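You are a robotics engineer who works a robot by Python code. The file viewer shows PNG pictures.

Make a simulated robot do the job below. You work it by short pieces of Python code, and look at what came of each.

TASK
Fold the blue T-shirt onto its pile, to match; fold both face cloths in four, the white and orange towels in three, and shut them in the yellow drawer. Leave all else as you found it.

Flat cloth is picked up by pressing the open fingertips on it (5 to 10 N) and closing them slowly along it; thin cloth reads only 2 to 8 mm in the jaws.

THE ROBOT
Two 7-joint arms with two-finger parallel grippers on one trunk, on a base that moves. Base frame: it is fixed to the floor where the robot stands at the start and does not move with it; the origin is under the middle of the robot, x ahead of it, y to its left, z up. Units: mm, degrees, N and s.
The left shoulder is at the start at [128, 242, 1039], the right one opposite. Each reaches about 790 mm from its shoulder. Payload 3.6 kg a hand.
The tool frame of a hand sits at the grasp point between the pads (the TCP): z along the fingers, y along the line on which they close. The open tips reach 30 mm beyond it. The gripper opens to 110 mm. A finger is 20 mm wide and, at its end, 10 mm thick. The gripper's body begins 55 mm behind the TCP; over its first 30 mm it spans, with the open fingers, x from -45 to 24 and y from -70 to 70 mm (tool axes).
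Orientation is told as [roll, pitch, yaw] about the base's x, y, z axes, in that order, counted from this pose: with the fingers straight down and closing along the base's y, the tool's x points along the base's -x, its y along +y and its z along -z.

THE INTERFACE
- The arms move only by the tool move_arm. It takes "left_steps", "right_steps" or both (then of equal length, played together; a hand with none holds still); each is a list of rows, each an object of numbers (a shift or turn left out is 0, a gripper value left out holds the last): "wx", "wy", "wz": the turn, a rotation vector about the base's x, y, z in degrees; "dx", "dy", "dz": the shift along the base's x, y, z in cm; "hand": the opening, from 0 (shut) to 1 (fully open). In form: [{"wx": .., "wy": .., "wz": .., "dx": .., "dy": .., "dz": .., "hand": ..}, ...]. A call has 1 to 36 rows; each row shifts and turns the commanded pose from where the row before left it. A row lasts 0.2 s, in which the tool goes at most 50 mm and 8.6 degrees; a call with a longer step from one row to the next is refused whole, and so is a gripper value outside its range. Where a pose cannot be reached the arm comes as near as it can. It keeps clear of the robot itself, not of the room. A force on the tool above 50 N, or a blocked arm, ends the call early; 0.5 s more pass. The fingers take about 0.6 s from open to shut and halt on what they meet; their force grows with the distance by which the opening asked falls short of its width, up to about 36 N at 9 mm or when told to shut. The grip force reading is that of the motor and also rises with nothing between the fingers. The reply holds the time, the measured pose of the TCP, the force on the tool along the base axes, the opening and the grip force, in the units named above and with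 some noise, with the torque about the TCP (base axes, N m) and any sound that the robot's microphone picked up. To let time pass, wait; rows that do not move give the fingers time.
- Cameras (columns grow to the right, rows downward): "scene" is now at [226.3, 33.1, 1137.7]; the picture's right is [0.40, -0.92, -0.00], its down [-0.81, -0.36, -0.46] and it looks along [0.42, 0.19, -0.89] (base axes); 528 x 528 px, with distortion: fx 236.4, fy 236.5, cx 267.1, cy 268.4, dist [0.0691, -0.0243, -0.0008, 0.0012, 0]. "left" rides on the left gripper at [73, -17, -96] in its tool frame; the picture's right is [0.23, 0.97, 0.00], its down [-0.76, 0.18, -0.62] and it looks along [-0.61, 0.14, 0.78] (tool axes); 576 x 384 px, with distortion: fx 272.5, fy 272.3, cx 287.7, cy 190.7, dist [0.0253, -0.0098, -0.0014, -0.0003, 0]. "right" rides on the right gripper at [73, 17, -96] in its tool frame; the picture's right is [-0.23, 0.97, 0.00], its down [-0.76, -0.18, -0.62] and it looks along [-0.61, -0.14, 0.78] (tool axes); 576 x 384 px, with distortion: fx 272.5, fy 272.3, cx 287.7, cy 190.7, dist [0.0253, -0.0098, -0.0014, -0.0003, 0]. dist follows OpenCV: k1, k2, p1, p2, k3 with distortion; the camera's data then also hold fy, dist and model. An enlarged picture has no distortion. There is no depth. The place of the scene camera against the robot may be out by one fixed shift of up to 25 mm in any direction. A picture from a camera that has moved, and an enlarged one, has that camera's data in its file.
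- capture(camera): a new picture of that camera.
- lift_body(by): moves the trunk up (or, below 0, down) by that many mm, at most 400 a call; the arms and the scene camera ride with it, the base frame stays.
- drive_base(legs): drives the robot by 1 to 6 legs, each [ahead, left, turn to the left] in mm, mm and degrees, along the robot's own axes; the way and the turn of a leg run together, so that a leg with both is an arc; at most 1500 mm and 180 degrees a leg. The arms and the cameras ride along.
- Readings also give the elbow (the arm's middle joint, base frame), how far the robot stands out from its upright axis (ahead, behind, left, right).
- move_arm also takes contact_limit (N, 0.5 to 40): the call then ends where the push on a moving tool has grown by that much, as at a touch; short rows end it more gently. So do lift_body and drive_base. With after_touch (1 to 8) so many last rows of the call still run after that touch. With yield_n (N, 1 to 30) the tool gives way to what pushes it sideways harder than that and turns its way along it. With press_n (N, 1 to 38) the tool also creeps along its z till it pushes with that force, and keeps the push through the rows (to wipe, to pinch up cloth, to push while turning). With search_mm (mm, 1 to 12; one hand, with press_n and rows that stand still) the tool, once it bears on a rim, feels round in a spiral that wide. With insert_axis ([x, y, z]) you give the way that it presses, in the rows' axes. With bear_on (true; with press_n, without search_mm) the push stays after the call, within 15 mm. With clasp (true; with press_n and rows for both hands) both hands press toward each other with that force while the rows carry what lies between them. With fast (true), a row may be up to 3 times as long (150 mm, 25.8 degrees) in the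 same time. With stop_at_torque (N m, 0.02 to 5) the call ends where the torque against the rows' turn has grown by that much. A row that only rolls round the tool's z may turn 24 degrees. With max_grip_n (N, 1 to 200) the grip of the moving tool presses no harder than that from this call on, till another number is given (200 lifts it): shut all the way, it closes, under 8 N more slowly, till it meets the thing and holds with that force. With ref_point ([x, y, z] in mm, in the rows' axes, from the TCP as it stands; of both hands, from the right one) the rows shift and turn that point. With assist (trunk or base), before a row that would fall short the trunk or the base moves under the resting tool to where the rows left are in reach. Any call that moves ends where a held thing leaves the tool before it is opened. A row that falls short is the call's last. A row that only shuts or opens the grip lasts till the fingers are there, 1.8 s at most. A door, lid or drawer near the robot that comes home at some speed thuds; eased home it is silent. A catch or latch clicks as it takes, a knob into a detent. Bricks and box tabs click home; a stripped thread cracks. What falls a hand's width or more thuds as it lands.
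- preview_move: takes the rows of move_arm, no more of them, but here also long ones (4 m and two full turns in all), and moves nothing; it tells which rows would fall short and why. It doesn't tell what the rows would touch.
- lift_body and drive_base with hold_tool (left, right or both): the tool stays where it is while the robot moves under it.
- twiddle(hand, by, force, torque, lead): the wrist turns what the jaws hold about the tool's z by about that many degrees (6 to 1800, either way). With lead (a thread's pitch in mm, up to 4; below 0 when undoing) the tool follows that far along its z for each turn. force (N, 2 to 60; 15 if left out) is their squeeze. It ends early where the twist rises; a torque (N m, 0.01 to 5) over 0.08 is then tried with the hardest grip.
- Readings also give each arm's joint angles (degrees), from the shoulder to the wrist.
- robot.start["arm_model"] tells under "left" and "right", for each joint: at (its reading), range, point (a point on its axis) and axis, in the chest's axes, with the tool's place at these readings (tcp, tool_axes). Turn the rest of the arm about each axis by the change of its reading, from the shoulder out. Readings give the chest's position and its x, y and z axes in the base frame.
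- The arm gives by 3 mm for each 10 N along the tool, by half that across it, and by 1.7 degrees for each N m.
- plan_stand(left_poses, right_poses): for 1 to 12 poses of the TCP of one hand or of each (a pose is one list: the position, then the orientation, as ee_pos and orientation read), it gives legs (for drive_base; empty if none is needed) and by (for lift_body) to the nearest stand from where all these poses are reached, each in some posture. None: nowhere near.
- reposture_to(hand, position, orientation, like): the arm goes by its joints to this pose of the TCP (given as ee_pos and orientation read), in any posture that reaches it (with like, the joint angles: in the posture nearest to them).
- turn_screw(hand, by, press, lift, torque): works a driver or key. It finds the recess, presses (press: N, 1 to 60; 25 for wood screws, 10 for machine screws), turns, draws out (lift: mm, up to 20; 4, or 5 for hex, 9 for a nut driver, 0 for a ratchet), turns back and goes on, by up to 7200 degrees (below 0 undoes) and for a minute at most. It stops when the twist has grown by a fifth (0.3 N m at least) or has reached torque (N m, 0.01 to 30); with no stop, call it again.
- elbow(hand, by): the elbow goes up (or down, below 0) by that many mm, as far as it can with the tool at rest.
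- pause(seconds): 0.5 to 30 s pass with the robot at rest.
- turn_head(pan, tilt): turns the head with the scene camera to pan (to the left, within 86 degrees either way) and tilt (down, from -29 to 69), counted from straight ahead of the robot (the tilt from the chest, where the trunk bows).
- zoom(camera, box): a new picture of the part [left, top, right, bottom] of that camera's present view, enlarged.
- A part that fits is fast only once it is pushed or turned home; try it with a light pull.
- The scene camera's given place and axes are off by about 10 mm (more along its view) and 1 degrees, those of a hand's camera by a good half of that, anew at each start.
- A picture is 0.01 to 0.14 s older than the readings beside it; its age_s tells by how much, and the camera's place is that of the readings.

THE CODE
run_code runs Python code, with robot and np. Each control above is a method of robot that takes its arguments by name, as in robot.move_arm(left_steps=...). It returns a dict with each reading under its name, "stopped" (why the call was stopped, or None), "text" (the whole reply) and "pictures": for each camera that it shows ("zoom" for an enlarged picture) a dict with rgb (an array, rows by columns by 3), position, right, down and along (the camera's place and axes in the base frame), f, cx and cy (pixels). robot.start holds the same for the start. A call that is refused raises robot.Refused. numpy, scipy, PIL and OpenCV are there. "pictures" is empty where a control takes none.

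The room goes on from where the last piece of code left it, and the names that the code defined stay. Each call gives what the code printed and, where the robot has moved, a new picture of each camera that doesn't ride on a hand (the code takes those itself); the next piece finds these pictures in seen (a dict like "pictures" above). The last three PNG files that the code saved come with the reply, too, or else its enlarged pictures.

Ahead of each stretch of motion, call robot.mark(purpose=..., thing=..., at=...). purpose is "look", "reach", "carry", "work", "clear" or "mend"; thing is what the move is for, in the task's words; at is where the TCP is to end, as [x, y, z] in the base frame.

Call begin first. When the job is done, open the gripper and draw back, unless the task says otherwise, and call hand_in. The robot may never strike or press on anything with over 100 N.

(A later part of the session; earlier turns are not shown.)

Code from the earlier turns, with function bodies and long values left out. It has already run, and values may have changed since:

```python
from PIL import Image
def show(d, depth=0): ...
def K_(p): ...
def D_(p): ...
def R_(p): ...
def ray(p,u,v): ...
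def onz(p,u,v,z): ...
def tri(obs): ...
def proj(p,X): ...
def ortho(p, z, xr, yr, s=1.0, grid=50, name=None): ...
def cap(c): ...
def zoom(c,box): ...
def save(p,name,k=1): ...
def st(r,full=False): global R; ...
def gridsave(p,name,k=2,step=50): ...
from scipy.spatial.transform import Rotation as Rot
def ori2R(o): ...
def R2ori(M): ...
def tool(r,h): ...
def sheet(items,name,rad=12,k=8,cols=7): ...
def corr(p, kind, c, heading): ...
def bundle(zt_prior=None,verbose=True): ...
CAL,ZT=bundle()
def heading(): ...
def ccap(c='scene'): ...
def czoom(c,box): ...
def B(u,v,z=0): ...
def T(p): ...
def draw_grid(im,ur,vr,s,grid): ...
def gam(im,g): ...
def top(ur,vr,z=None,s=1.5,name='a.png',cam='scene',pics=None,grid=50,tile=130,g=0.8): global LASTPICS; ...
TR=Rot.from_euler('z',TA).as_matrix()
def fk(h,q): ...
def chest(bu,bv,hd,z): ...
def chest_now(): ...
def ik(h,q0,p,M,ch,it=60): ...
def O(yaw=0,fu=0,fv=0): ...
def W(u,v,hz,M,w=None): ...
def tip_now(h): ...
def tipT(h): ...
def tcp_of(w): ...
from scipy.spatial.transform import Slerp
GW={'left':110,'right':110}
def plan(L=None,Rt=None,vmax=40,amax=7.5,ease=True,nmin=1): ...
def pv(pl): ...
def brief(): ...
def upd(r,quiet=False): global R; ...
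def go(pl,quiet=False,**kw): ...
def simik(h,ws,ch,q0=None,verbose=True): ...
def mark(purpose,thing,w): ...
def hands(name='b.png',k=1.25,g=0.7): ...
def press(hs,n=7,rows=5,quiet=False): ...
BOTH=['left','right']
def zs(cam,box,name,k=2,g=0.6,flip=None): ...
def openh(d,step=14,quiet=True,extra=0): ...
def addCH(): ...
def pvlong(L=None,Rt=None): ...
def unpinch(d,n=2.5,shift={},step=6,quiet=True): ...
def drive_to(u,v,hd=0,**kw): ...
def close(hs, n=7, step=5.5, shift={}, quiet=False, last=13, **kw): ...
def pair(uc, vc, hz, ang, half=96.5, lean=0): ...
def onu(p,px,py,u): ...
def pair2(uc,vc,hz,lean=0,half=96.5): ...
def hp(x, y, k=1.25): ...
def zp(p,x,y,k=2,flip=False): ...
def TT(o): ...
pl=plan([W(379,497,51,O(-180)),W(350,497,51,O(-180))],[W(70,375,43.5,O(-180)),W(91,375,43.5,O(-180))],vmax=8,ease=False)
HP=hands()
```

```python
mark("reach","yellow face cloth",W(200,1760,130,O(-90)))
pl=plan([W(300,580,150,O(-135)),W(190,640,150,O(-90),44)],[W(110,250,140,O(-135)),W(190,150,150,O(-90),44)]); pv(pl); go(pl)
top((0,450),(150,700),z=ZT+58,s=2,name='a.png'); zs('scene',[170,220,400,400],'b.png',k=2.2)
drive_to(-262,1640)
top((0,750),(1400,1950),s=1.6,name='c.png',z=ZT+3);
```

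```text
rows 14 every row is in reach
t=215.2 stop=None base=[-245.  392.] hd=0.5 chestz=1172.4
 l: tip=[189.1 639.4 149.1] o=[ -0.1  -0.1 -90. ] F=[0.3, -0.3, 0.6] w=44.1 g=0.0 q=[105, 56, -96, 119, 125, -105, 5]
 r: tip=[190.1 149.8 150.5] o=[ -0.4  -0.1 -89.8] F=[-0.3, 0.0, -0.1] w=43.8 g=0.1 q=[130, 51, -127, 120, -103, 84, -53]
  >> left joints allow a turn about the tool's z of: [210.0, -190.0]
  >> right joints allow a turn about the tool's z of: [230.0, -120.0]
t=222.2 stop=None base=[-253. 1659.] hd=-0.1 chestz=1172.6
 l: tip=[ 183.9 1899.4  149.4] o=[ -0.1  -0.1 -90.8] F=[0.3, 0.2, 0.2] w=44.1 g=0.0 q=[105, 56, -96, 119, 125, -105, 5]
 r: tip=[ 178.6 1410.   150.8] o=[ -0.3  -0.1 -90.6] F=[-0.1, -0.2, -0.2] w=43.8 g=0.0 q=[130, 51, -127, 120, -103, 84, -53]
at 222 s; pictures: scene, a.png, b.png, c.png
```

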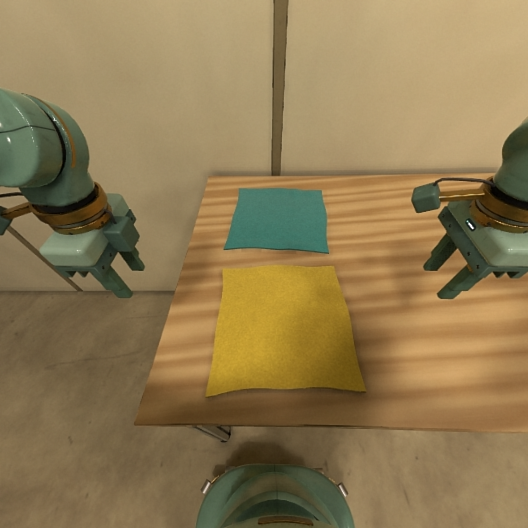

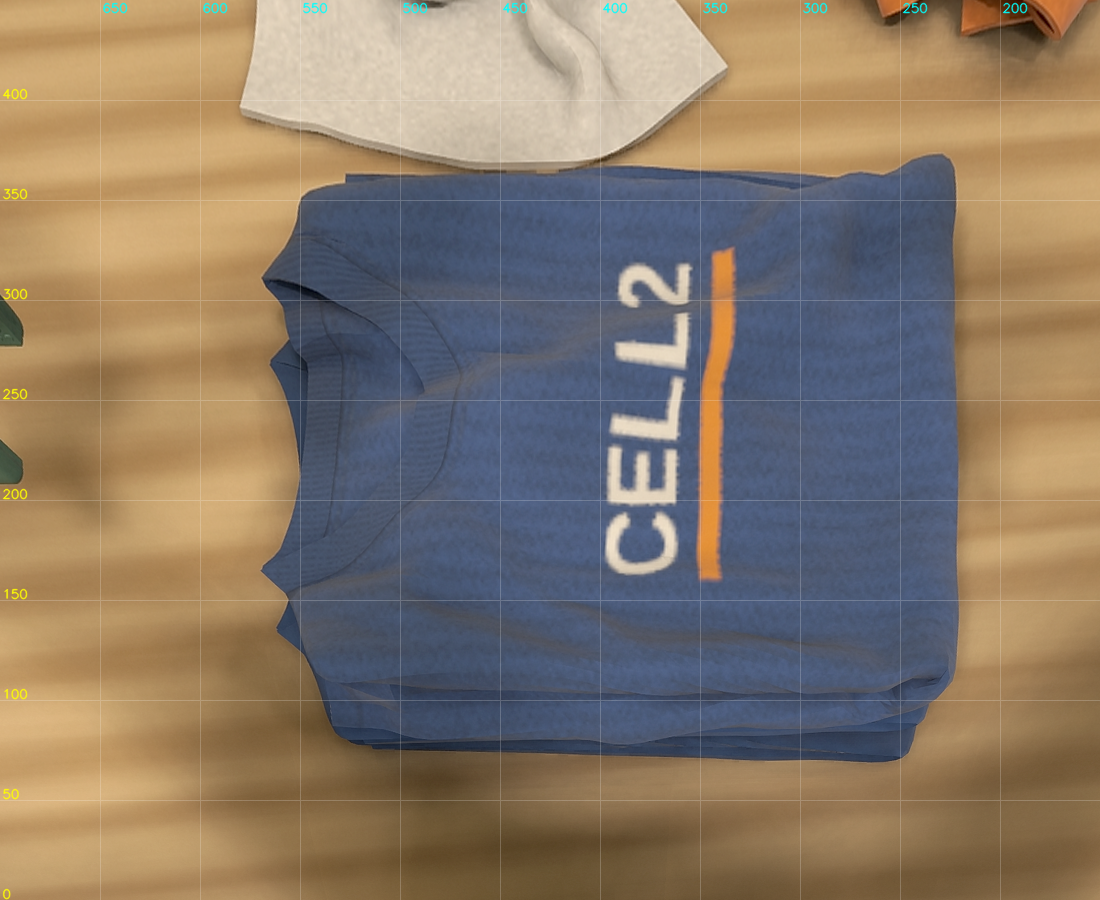

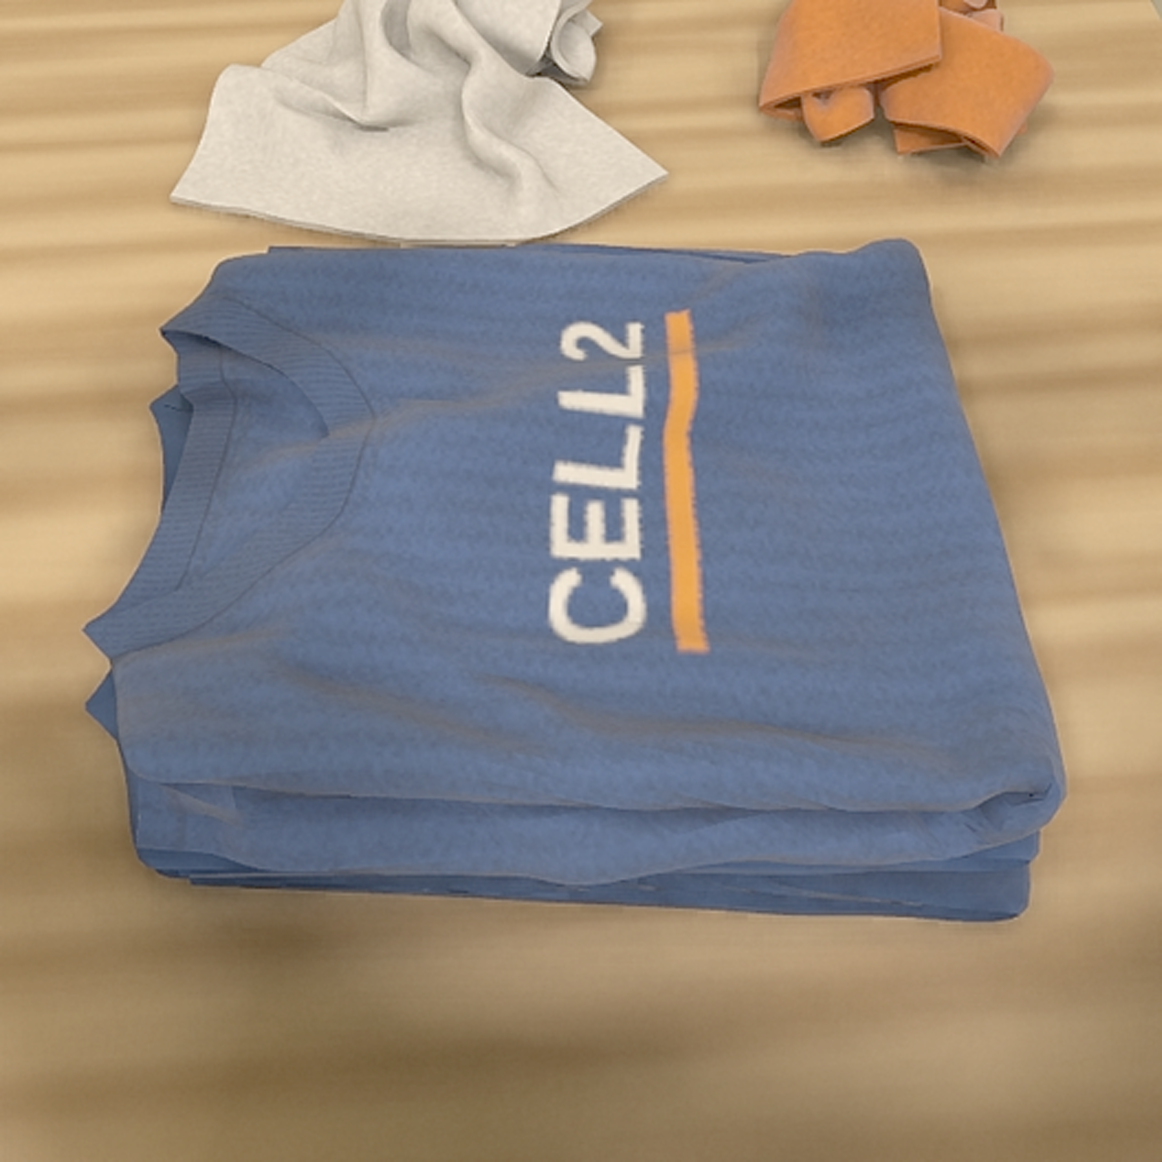

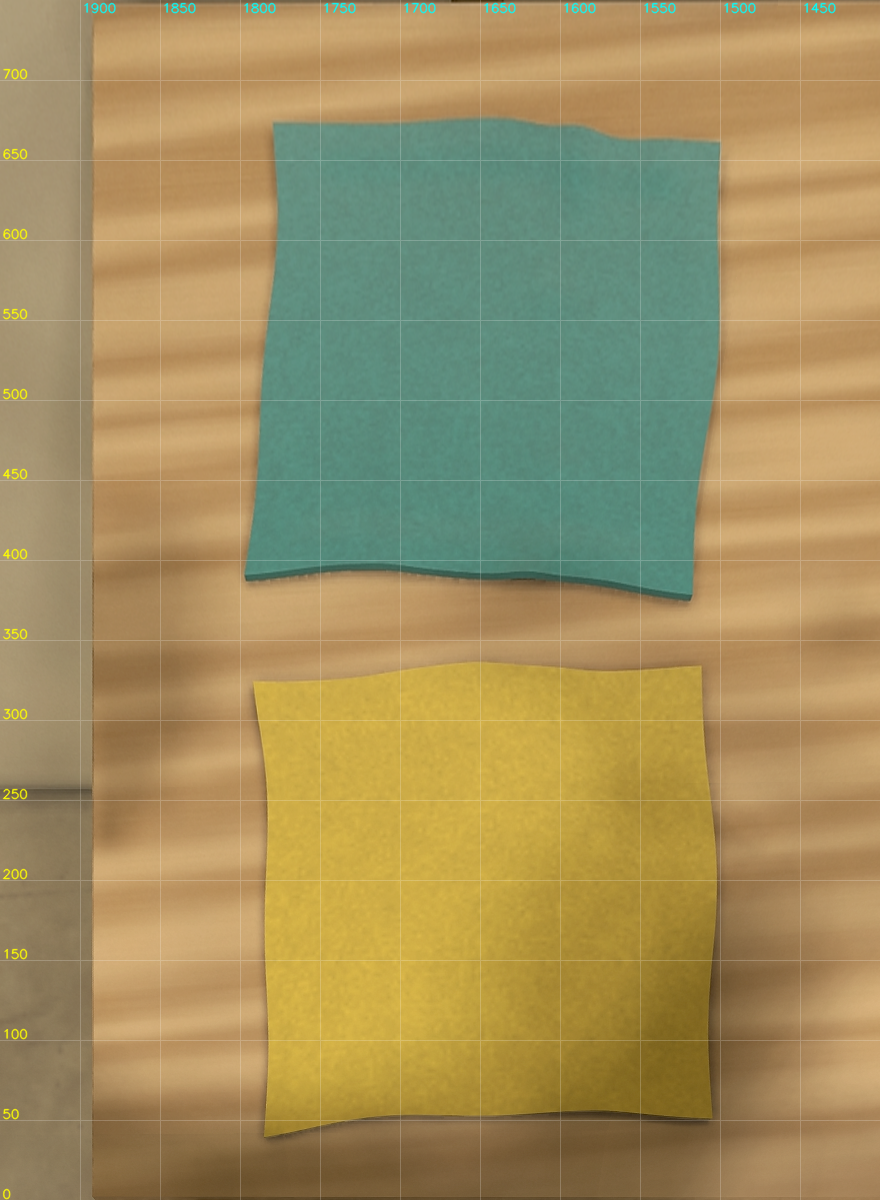

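```python
My=O(-88.4)
wl=W(186,1757,18,My,42); wr=W(192.5,1532,14,My,42)
mark("reach","yellow face cloth, middle line",wl)
pl=plan([W(186,1785,70,My),wl],[W(190,1505,66,My),wr]); pv(pl); go(pl)
HP=hands()
Image.fromarray(np.hstack([draw_grid(gam(top((20,350),(1660,1840),z=ZT+4,s=2.5,name=None,pics=[HP[0]]),0.8),(20,350),(1660,1840),2.5,20),draw_grid(gam(top((20,350),(1450,1630),z=ZT+0,s=2.5,name=None,pics=[HP[1]]),0.8),(20,350),(1450,1630),2.5,20)])).save('c.png')
```

```text
rows 6 every row is in reach
t=223.9 stop=None base=[-253. 1659.] hd=-0.1 chestz=1172.5
 l: tip=[ 186.4 1755.5   17.3] o=[ -0.1   0.  -88.6] F=[0.2, -0.2, 0.3] w=40.9 g=0.0 q=[88, 30, -101, 106, 103, -92, 19]
 r: tip=[ 192.5 1530.9   13.5] o=[  0.   -0.1 -88.5] F=[-0.2, -0.1, -0.2] w=43.8 g=0.1 q=[105, 27, -123, 106, -113, 70, -32]
  >> left joints allow a turn about the tool's z of: [190.0, -160.0]
  >> right joints allow a turn about the tool's z of: [240.0, -140.0]
at 224 s; pictures: scene, b.png, c.png
```

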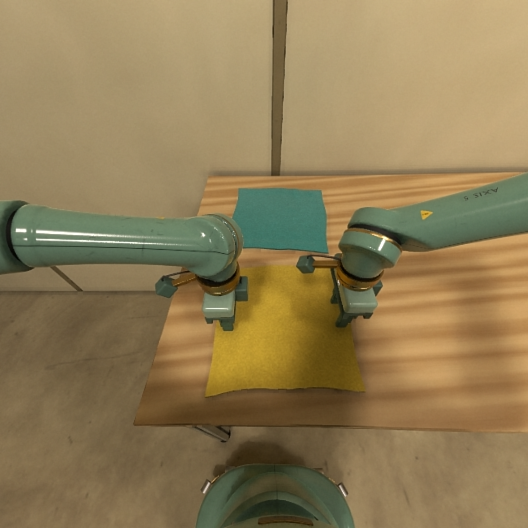

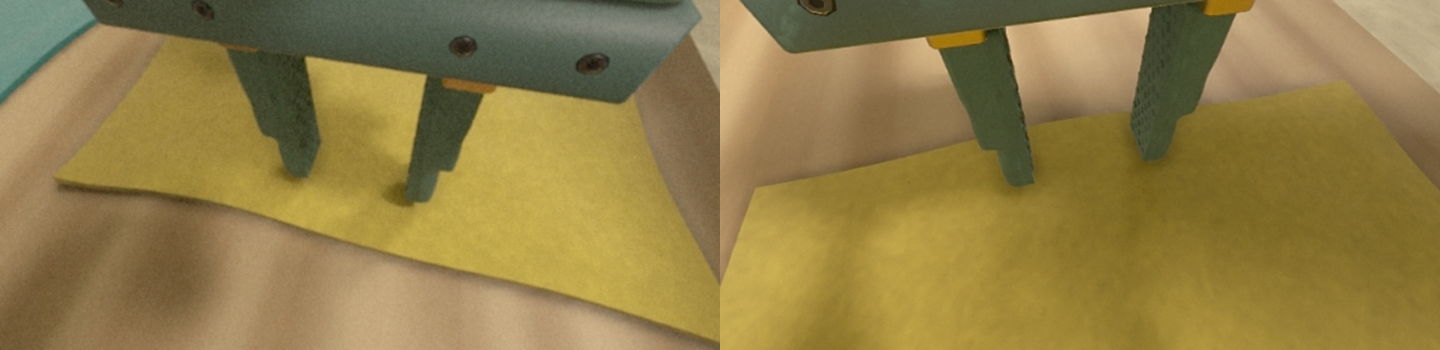

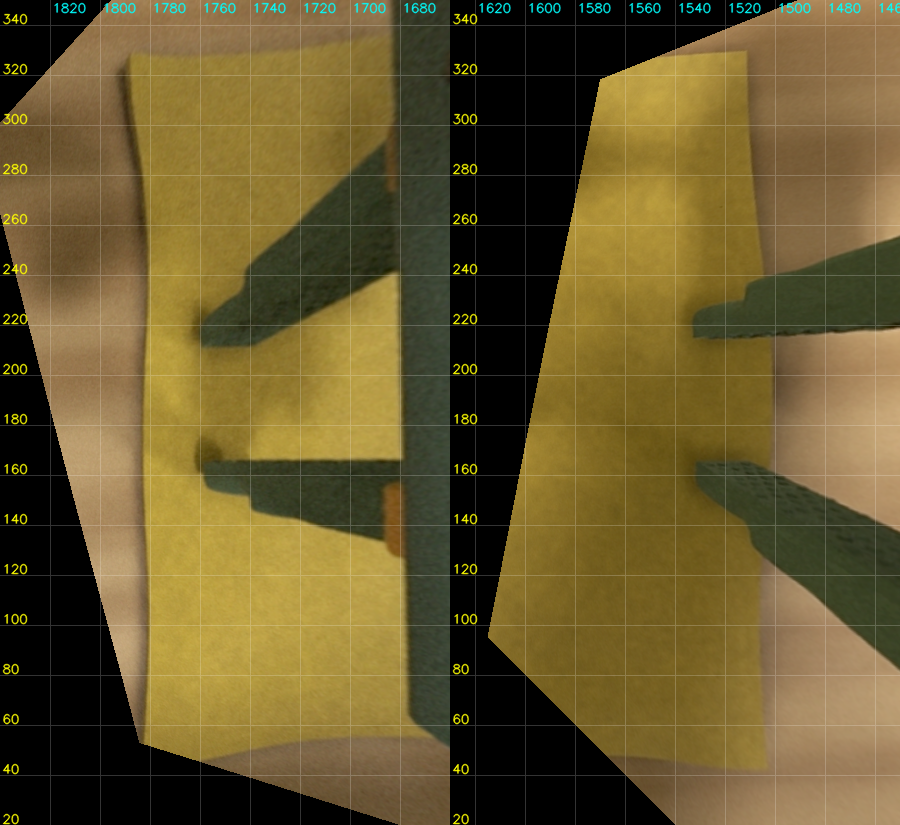

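```python
GW['left']=41; GW['right']=43.8
go(plan([W(187,1756,10,My)],[W(188.5,1531,6,My)]),quiet=True)
press(BOTH,n=6)
close(BOTH,n=6,last=16)
HP=hands('a.png')
```

```text
t=225.8 stop=None base=[-253. 1659.] hd=-0.1 chestz=1172.7
 l: tip=[ 186.7 1756.7    6.5] o=[  0.   -0.1 -88.6] F=[-0.1, 0.6, 5.6] w=40.9 g=0.0 q=[87, 29, -101, 106, 102, -91, 18]
 r: tip=[ 188.3 1531.     2.2] o=[  0.1  -0.1 -88.4] F=[-0.7, -1.1, 6.7] w=40.6 g=0.5 q=[104, 26, -123, 106, -114, 69, -31]
  >> left joints allow a turn about the tool's z of: [190.0, -160.0]
  >> right joints allow a turn about the tool's z of: [240.0, -140.0]
t=240.2 stop=None base=[-253. 1659.] hd=-0.1 chestz=1172.6
 l: tip=[ 187.1 1756.2    6.3] o=[  0.   -0.2 -88.2] F=[-0.3, -1.1, 6.2] w=6.6 g=3.4 q=[87, 29, -101, 105, 102, -91, 18]
 r: tip=[ 188.4 1532.3    2.4] o=[  0.2   0.1 -88.2] F=[0.7, -0.7, 5.7] w=7.0 g=4.1 q=[104, 27, -123, 106, -115, 69, -30]
  >> left joints allow a turn about the tool's z of: [190.0, -160.0]
  >> right joints allow a turn about the tool's z of: [240.0, -140.0]
at 240 s; pictures: scene, a.png
```

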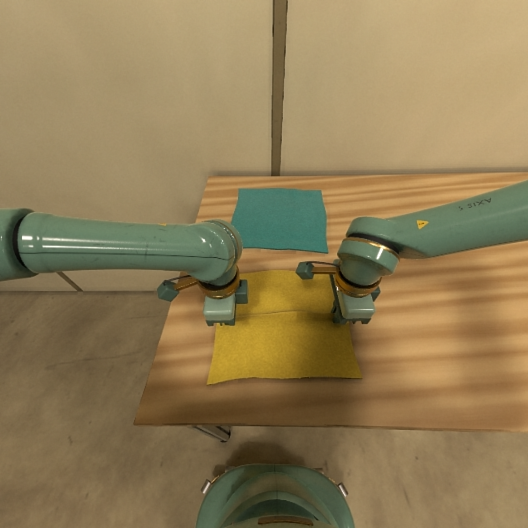

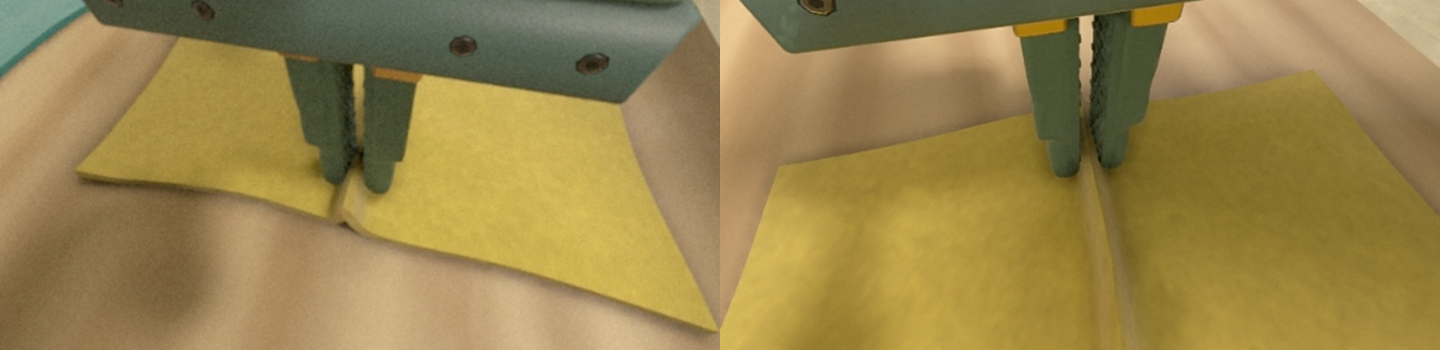

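```python
def firm(hs,quiet=False):
    hs=[h for h in hs if R[h+'_grasp_force']<12]
    if hs: upd(robot.move_arm(**{h+'_steps':[{'hand':float((R[h+'_gripper_width']+3.2)/110)},{'hand':0.0},{'hand':0.0}] for h in hs}),quiet)
firm(BOTH)
mark("work","yellow face cloth: first fold",W(187,1756,150,My))
go(plan([W(187,1756,60,My),W(170,1756,150,My)],[W(188,1532,56,My),W(171,1532,146,My)],vmax=30))
HP=hands('a.png')
zs('scene',[150,200,400,450],'c.png',g=0.9);
```

```text
t=242.7 stop=None base=[-253. 1659.] hd=-0.1 chestz=1172.6
 l: tip=[ 187. 1756.    7.] o=[ -0.2  -0.1 -88.2] F=[0.4, -0.4, 1.7] w=4.5 g=35.7 q=[87, 29, -101, 105, 102, -91, 18]
 r: tip=[ 188.7 1531.7    3.2] o=[  0.    0.1 -88.2] F=[-0.8, 0.1, 1.0] w=4.5 g=35.7 q=[104, 27, -123, 106, -114, 69, -31]
  >> left joints allow a turn about the tool's z of: [190.0, -160.0]
  >> right joints allow a turn about the tool's z of: [240.0, -140.0]
t=244.3 stop=None base=[-253. 1659.] hd=-0.1 chestz=1172.2
 l: tip=[ 169.7 1757.1  147. ] o=[  0.2  -0.1 -88.4] F=[0.2, -0.5, 0.1] w=4.5 g=36.0 q=[106, 32, -98, 116, 124, -101, 26]
 r: tip=[ 170.6 1531.5  142.1] o=[  0.1   0.  -88.2] F=[-0.3, 0.0, -0.7] w=4.5 g=36.0 q=[121, 32, -116, 117, -103, 82, -36]
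  >> left joints allow a turn about the tool's z of: [230.0, -180.0]
  >> right joints allow a turn about the tool's z of: [240.0, -130.0]
at 246 s; pictures: scene, a.png, c.png
```

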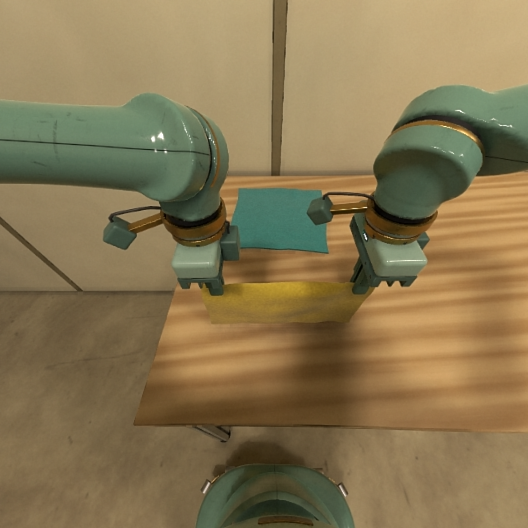

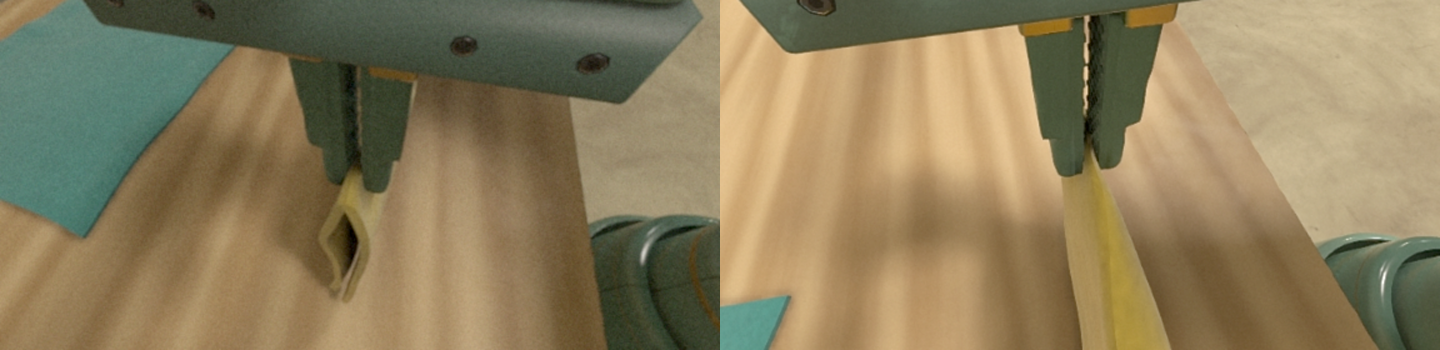

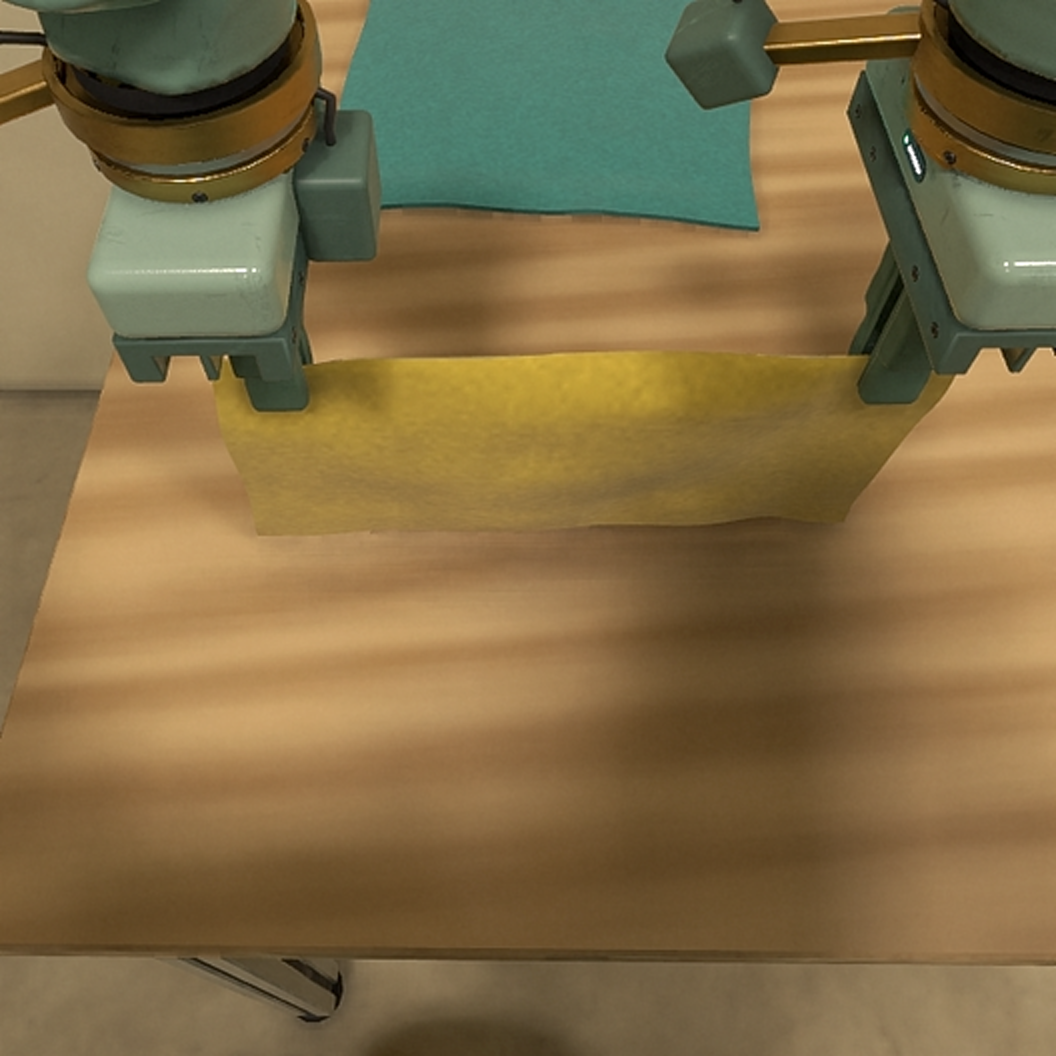

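```python
def side(u,vc,hz,half,fu=0,yaw=-90,dl=4,fv=0):
    M=O(yaw,fu,fv); return W(u,vc+half,hz+dl,M),W(u,vc-half,hz,M)
def path2(ws,**kw): return plan([w[0] for w in ws],[w[1] for w in ws],**kw)
h=112.5
ws=[side(150,1480,150,h),side(128,1385,145,h),side(150,1380,121,h),side(185,1380,100,h,-5),side(235,1380,55,h,-15),side(280,1380,13,h,-26)]
pl=path2(ws,vmax=30); pv(pl)
```

```text
rows 17 left hand would fall short: row 14, 15, 16, 17 (row 14: joint 2 at its end (1 is at the shoulder); short by 30.0 mm and 4.0 degrees; no clear posture reaches the last pose from here; it does with the base 141.0 mm ahead and -141.0 to the left; with assist the robot looks for a place from which the rows are in reach)
at 247 s; pictures: scene
```

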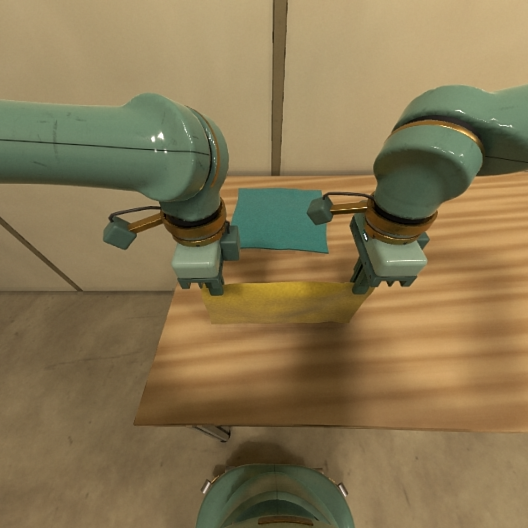

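```python
ws=[side(125,1530,148,h),side(100,1495,143,h),side(122,1490,121,h),side(157,1490,100,h,-5),side(207,1490,55,h,-15),side(252,1490,13,h,-26)]
pl=path2(ws,vmax=30)
a={k+'_steps':d['rows'] for k,d in pl.items()}; txt=robot.preview_move(**a)['text']; print(txt)
if 'every row' in txt:
    go(pl); HP=hands('a.png'); top((20,400),(1300,1700),s=2.5,name='c.png',z=ZT+6);
```

```text
left hand would fall short: row 14 (row 14: joint 2 at its end (1 is at the shoulder); short by 11.0 mm and 2.0 degrees; the last pose is in reach with the trunk moved by -150.0 mm; with assist the robot looks for a place from which the rows are in reach)
at 247 s; pictures: scene
```

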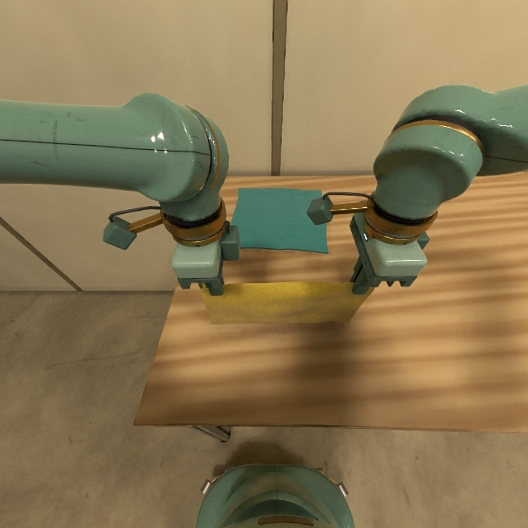

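```python
def ok(pl,verbose=True):
    n=len(next(iter(pl.values()))['rows'])
    txt=robot.preview_move(**{k+'_steps':d['rows'][:36] for k,d in pl.items()})['text']
    good='every row' in txt
    if verbose or not good: print('rows',n,txt)
    return good
ws=[side(110,1530,148,h),side(75,1495,143,h),side(97,1490,121,h),side(132,1490,100,h,-5),side(182,1490,55,h,-14),side(227,1490,13,h,-24)]
pl=path2(ws,vmax=30)
if ok(pl):
    go(pl); HP=hands('a.png'); top((20,400),(1300,1700),s=2.5,name='c.png',z=ZT+6);
```

```text
rows 14 every row is in reach
t=250.1 stop=None base=[-253. 1659.] hd=-0.1 chestz=1172.5
 l: tip=[ 226.4 1601.9   17.2] o=[-23.9   0.3 -90. ] F=[-0.2, -0.2, 0.7] w=4.2 g=35.7 q=[84, -13, -96, 35, 138, -113, -4]
 r: tip=[ 227.4 1377.9   12.7] o=[-24.    0.  -90.3] F=[0.1, -0.8, -0.1] w=4.2 g=35.7 q=[100, 35, -124, 74, -93, 95, -88]
  >> left joints allow a turn about the tool's z of: [170.0, -180.0]
  >> right joints allow a turn about the tool's z of: [260.0, -80.0]
at 250 s; pictures: scene, a.png, c.png
```

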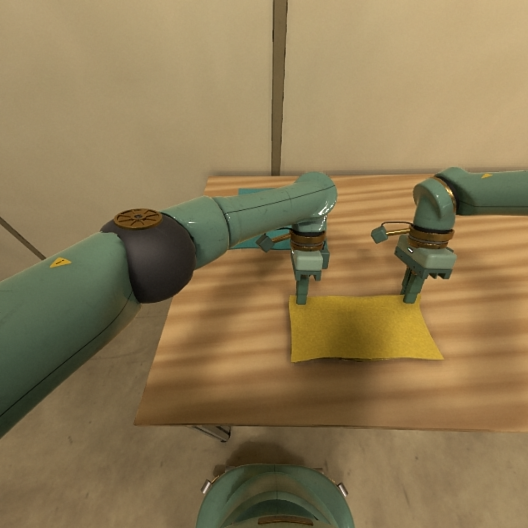

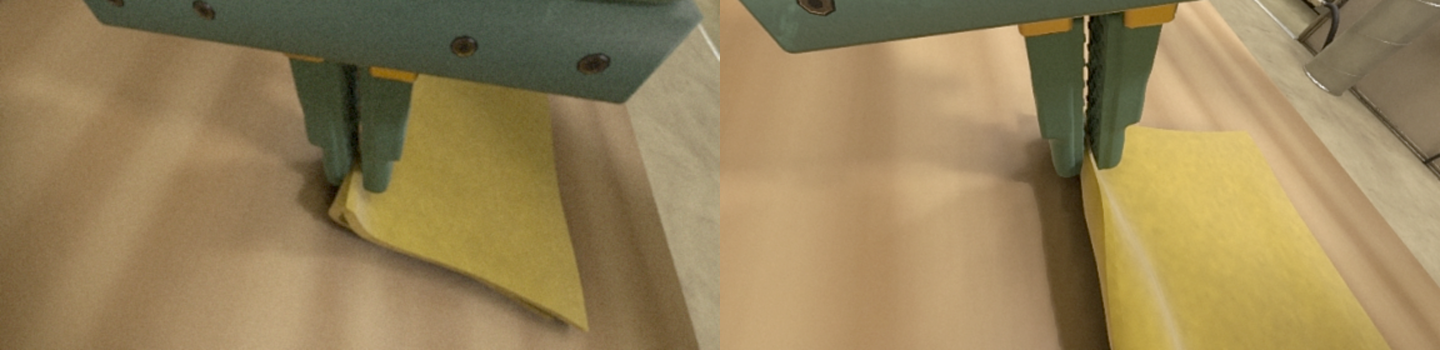

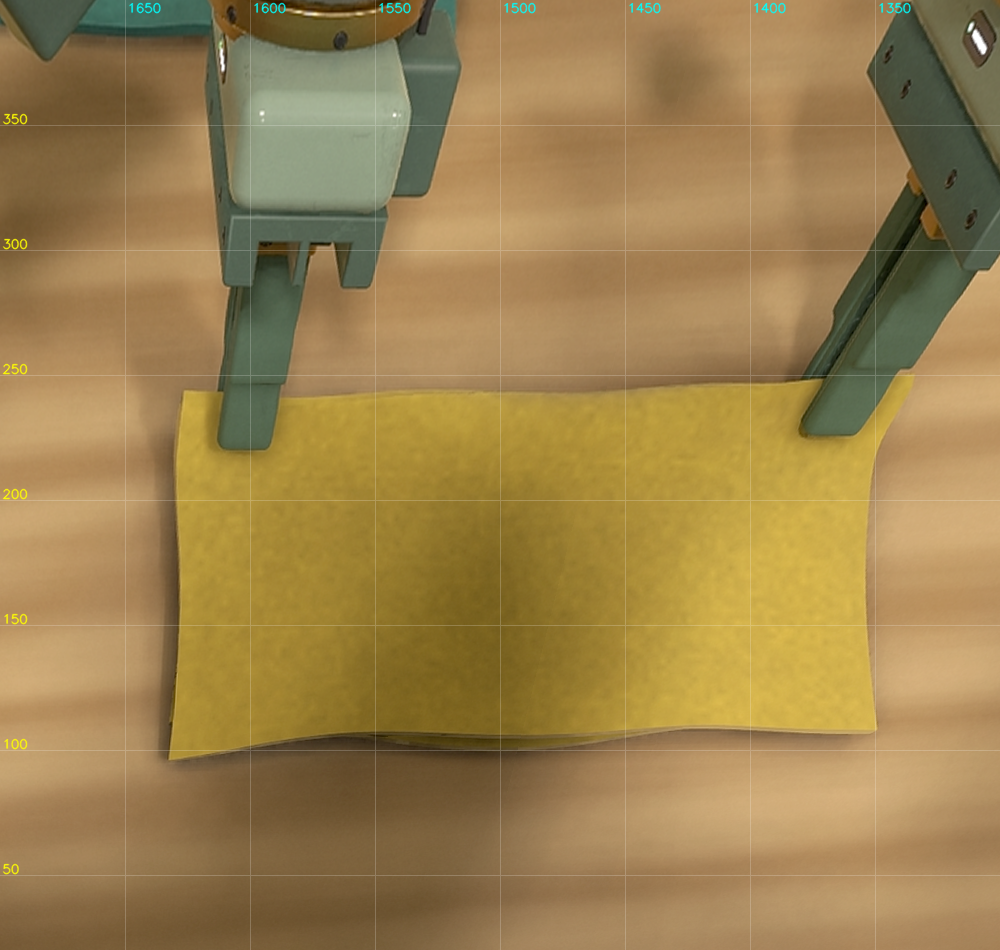

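```python
wr=W(172,1611,20,O(0,0,-8),44); wl=W(330,1830,130,O(-90),42)
mark("reach","yellow face cloth, end of the half",wr)
openh({'left':24,'right':24})
pl=plan([W(250,1604,45,O(-90,-20)),W(280,1740,100,O(-90,-8)),W(315,1810,125,O(-90,-2)),wl],[W(251,1378,40,O(-88,-20)),W(215,1470,75,O(-50,-8)),W(176,1595,55,O(-5,0,-7)),wr])
if ok(pl):
    go(pl); HP=hands('a.png'); top((20,400),(1300,1700),s=2.5,name='c.png',z=ZT+6); top((90,260),(1540,1700),s=4,name='b.png',z=ZT+4,pics=[HP[1]],grid=20);
```

```text
rows 15 every row is in reach
t=259.2 stop=None base=[-253. 1659.] hd=-0.1 chestz=1172.2
 l: tip=[ 329.9 1829.9  130.2] o=[  0.    0.1 -90. ] F=[-0.2, -0.1, 0.4] w=42.3 g=0.1 q=[98, 29, -91, 77, 123, -107, -8]
 r: tip=[ 171.6 1611.5   19.7] o=[-8.1  0.  -0.1] F=[-0.1, 0.0, -0.3] w=44.1 g=0.1 q=[106, 7, -122, 99, -110, 78, -113]
  >> left joints allow a turn about the tool's z of: [190.0, -210.0]
  >> right joints allow a turn about the tool's z of: [310.0, -60.0]
at 259 s; pictures: scene, a.png, c.png, b.png
```

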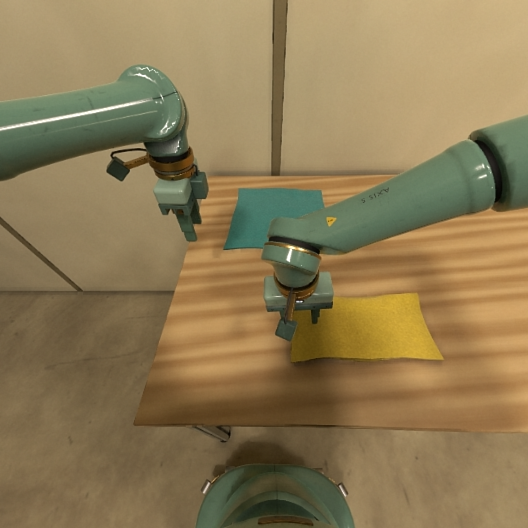

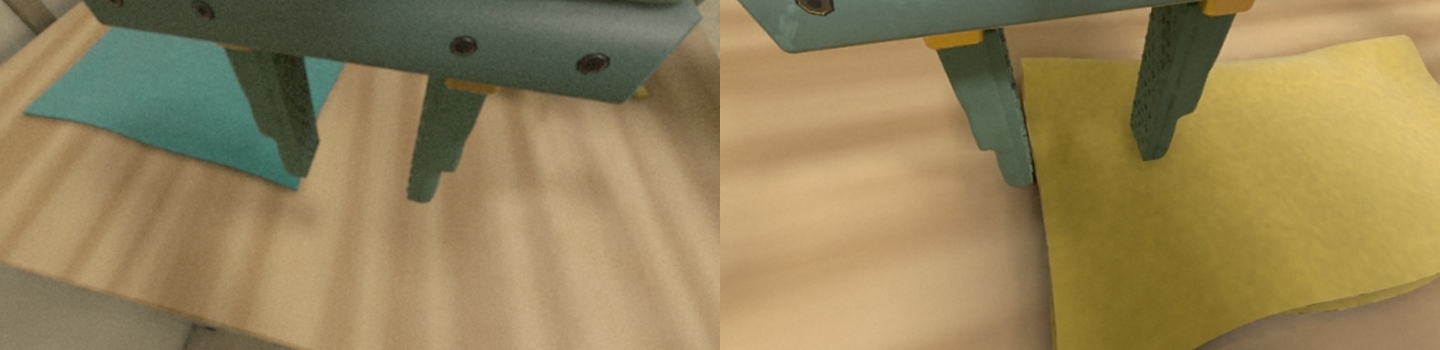

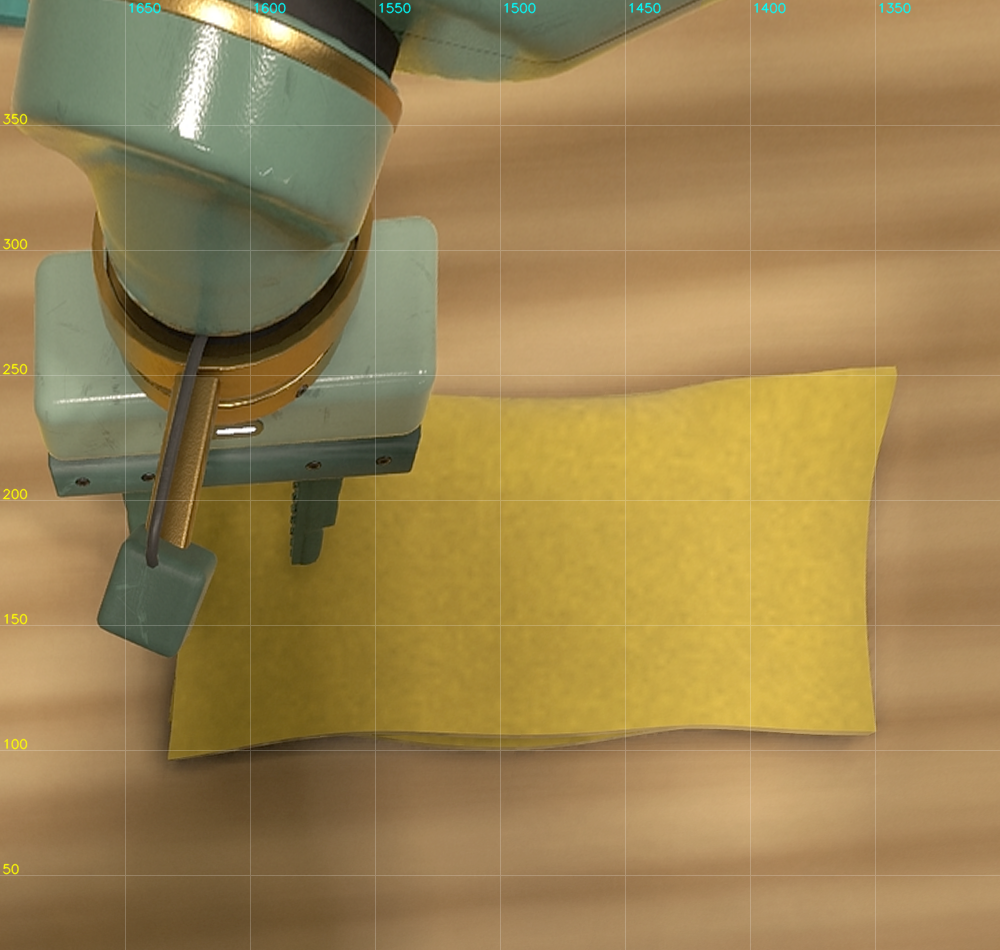

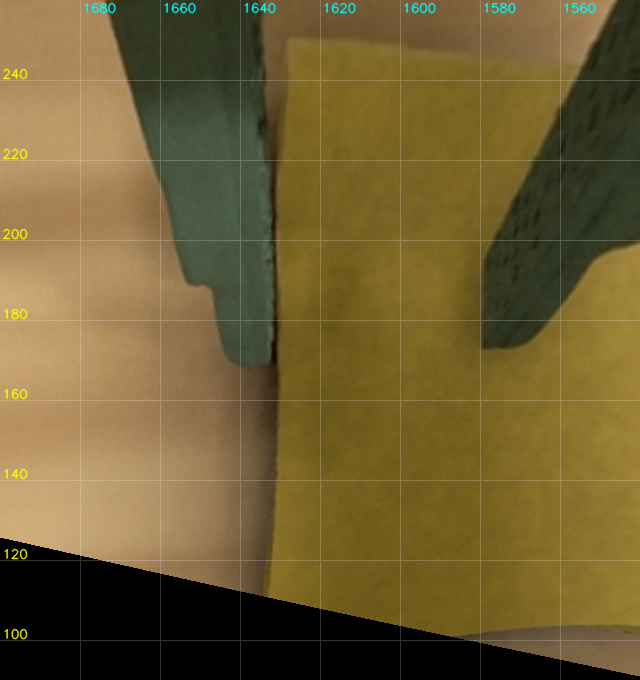

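```python
def edge_close(d,n=6,step=5.5,last=14,quiet=False):
    # d: hand -> (du,dv,end orientation); slow close with a shift and a tilt about the fingertips
    N=max(1,int(np.ceil((max(GW[h] for h in d)-last)/step)))+1; a={}
    for h,(du,dv,M1) in d.items():
        t,M0=tip_now(h); M1=M0 if M1 is None else M1
        Q=Slerp([0,1],Rot.from_matrix([M0,M1]))(np.linspace(0,1,N+1))
        P=t+np.outer(np.linspace(0,1,N+1),TR@[du,dv,0]); C=P-Q.as_matrix()[:,:,2]*30
        dP=np.diff(C,axis=0)/10; dW=np.degrees((Q[1:]*Q[:-1].inv()).as_rotvec())
        ws=[GW[h]+(last-GW[h])*(i+1)/(N-1) for i in range(N-1)]+[0]
        a[h+'_steps']=[dict(hand=float(ws[i]/110),dx=float(dP[i,0]),dy=float(dP[i,1]),dz=float(dP[i,2]),wx=float(dW[i,0]),wy=float(dW[i,1]),wz=float(dW[i,2])) for i in range(N)]+[{'hand':0.0}]
    for h in d: GW[h]=0
    r=upd(robot.move_arm(**a,press_n=n),quiet)
    if r['stopped']: r=upd(robot.move_arm(**{h+'_steps':[{'hand':0.0}]*2 for h in d}),quiet)
    return r
go(plan(None,[W(171,1614.5,8,O(0,0,-8))]),quiet=True)
press(['right'],n=6)
zs('right',[150,50,400,217],'a.png',g=0.8);
edge_close({'right':(0,-17,O(0,0,-17))})
zs('right',[150,50,400,217],'b.png',g=0.8); zs('scene',[250,260,450,400],'c.png',g=0.9);
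```

```text
t=261.1 stop=None base=[-253. 1659.] hd=-0.1 chestz=1172.3
 l: tip=[ 329.4 1829.8  130.1] o=[  0.    0.2 -90. ] F=[-0.1, -0.2, 0.3] w=42.3 g=0.0 q=[98, 29, -91, 77, 123, -107, -8]
 r: tip=[ 171.5 1613.4    2.8] o=[-7.9  0.   0.4] F=[0.3, 1.2, 6.7] w=44.1 g=0.0 q=[104, 6, -123, 98, -111, 77, -112]
  >> right joints allow a turn about the tool's z of: [310.0, -60.0]
t=262.9 stop=None base=[-253. 1659.] hd=-0.1 chestz=1172.2
 l: tip=[ 329.8 1830.6  129.5] o=[  0.    0.2 -90. ] F=[-0.1, -0.4, 0.4] w=42.3 g=0.0 q=[98, 29, -91, 77, 123, -107, -8]
 r: tip=[ 171.5 1597.6    4.4] o=[-16.9  -0.1  -0.3] F=[0.4, 2.7, 7.8] w=8.4 g=13.5 q=[105, 1, -126, 94, -110, 83, -114]
  >> right joints allow a turn about the tool's z of: [310.0, -60.0]
at 263 s; pictures: scene, a.png, b.png, c.png
```

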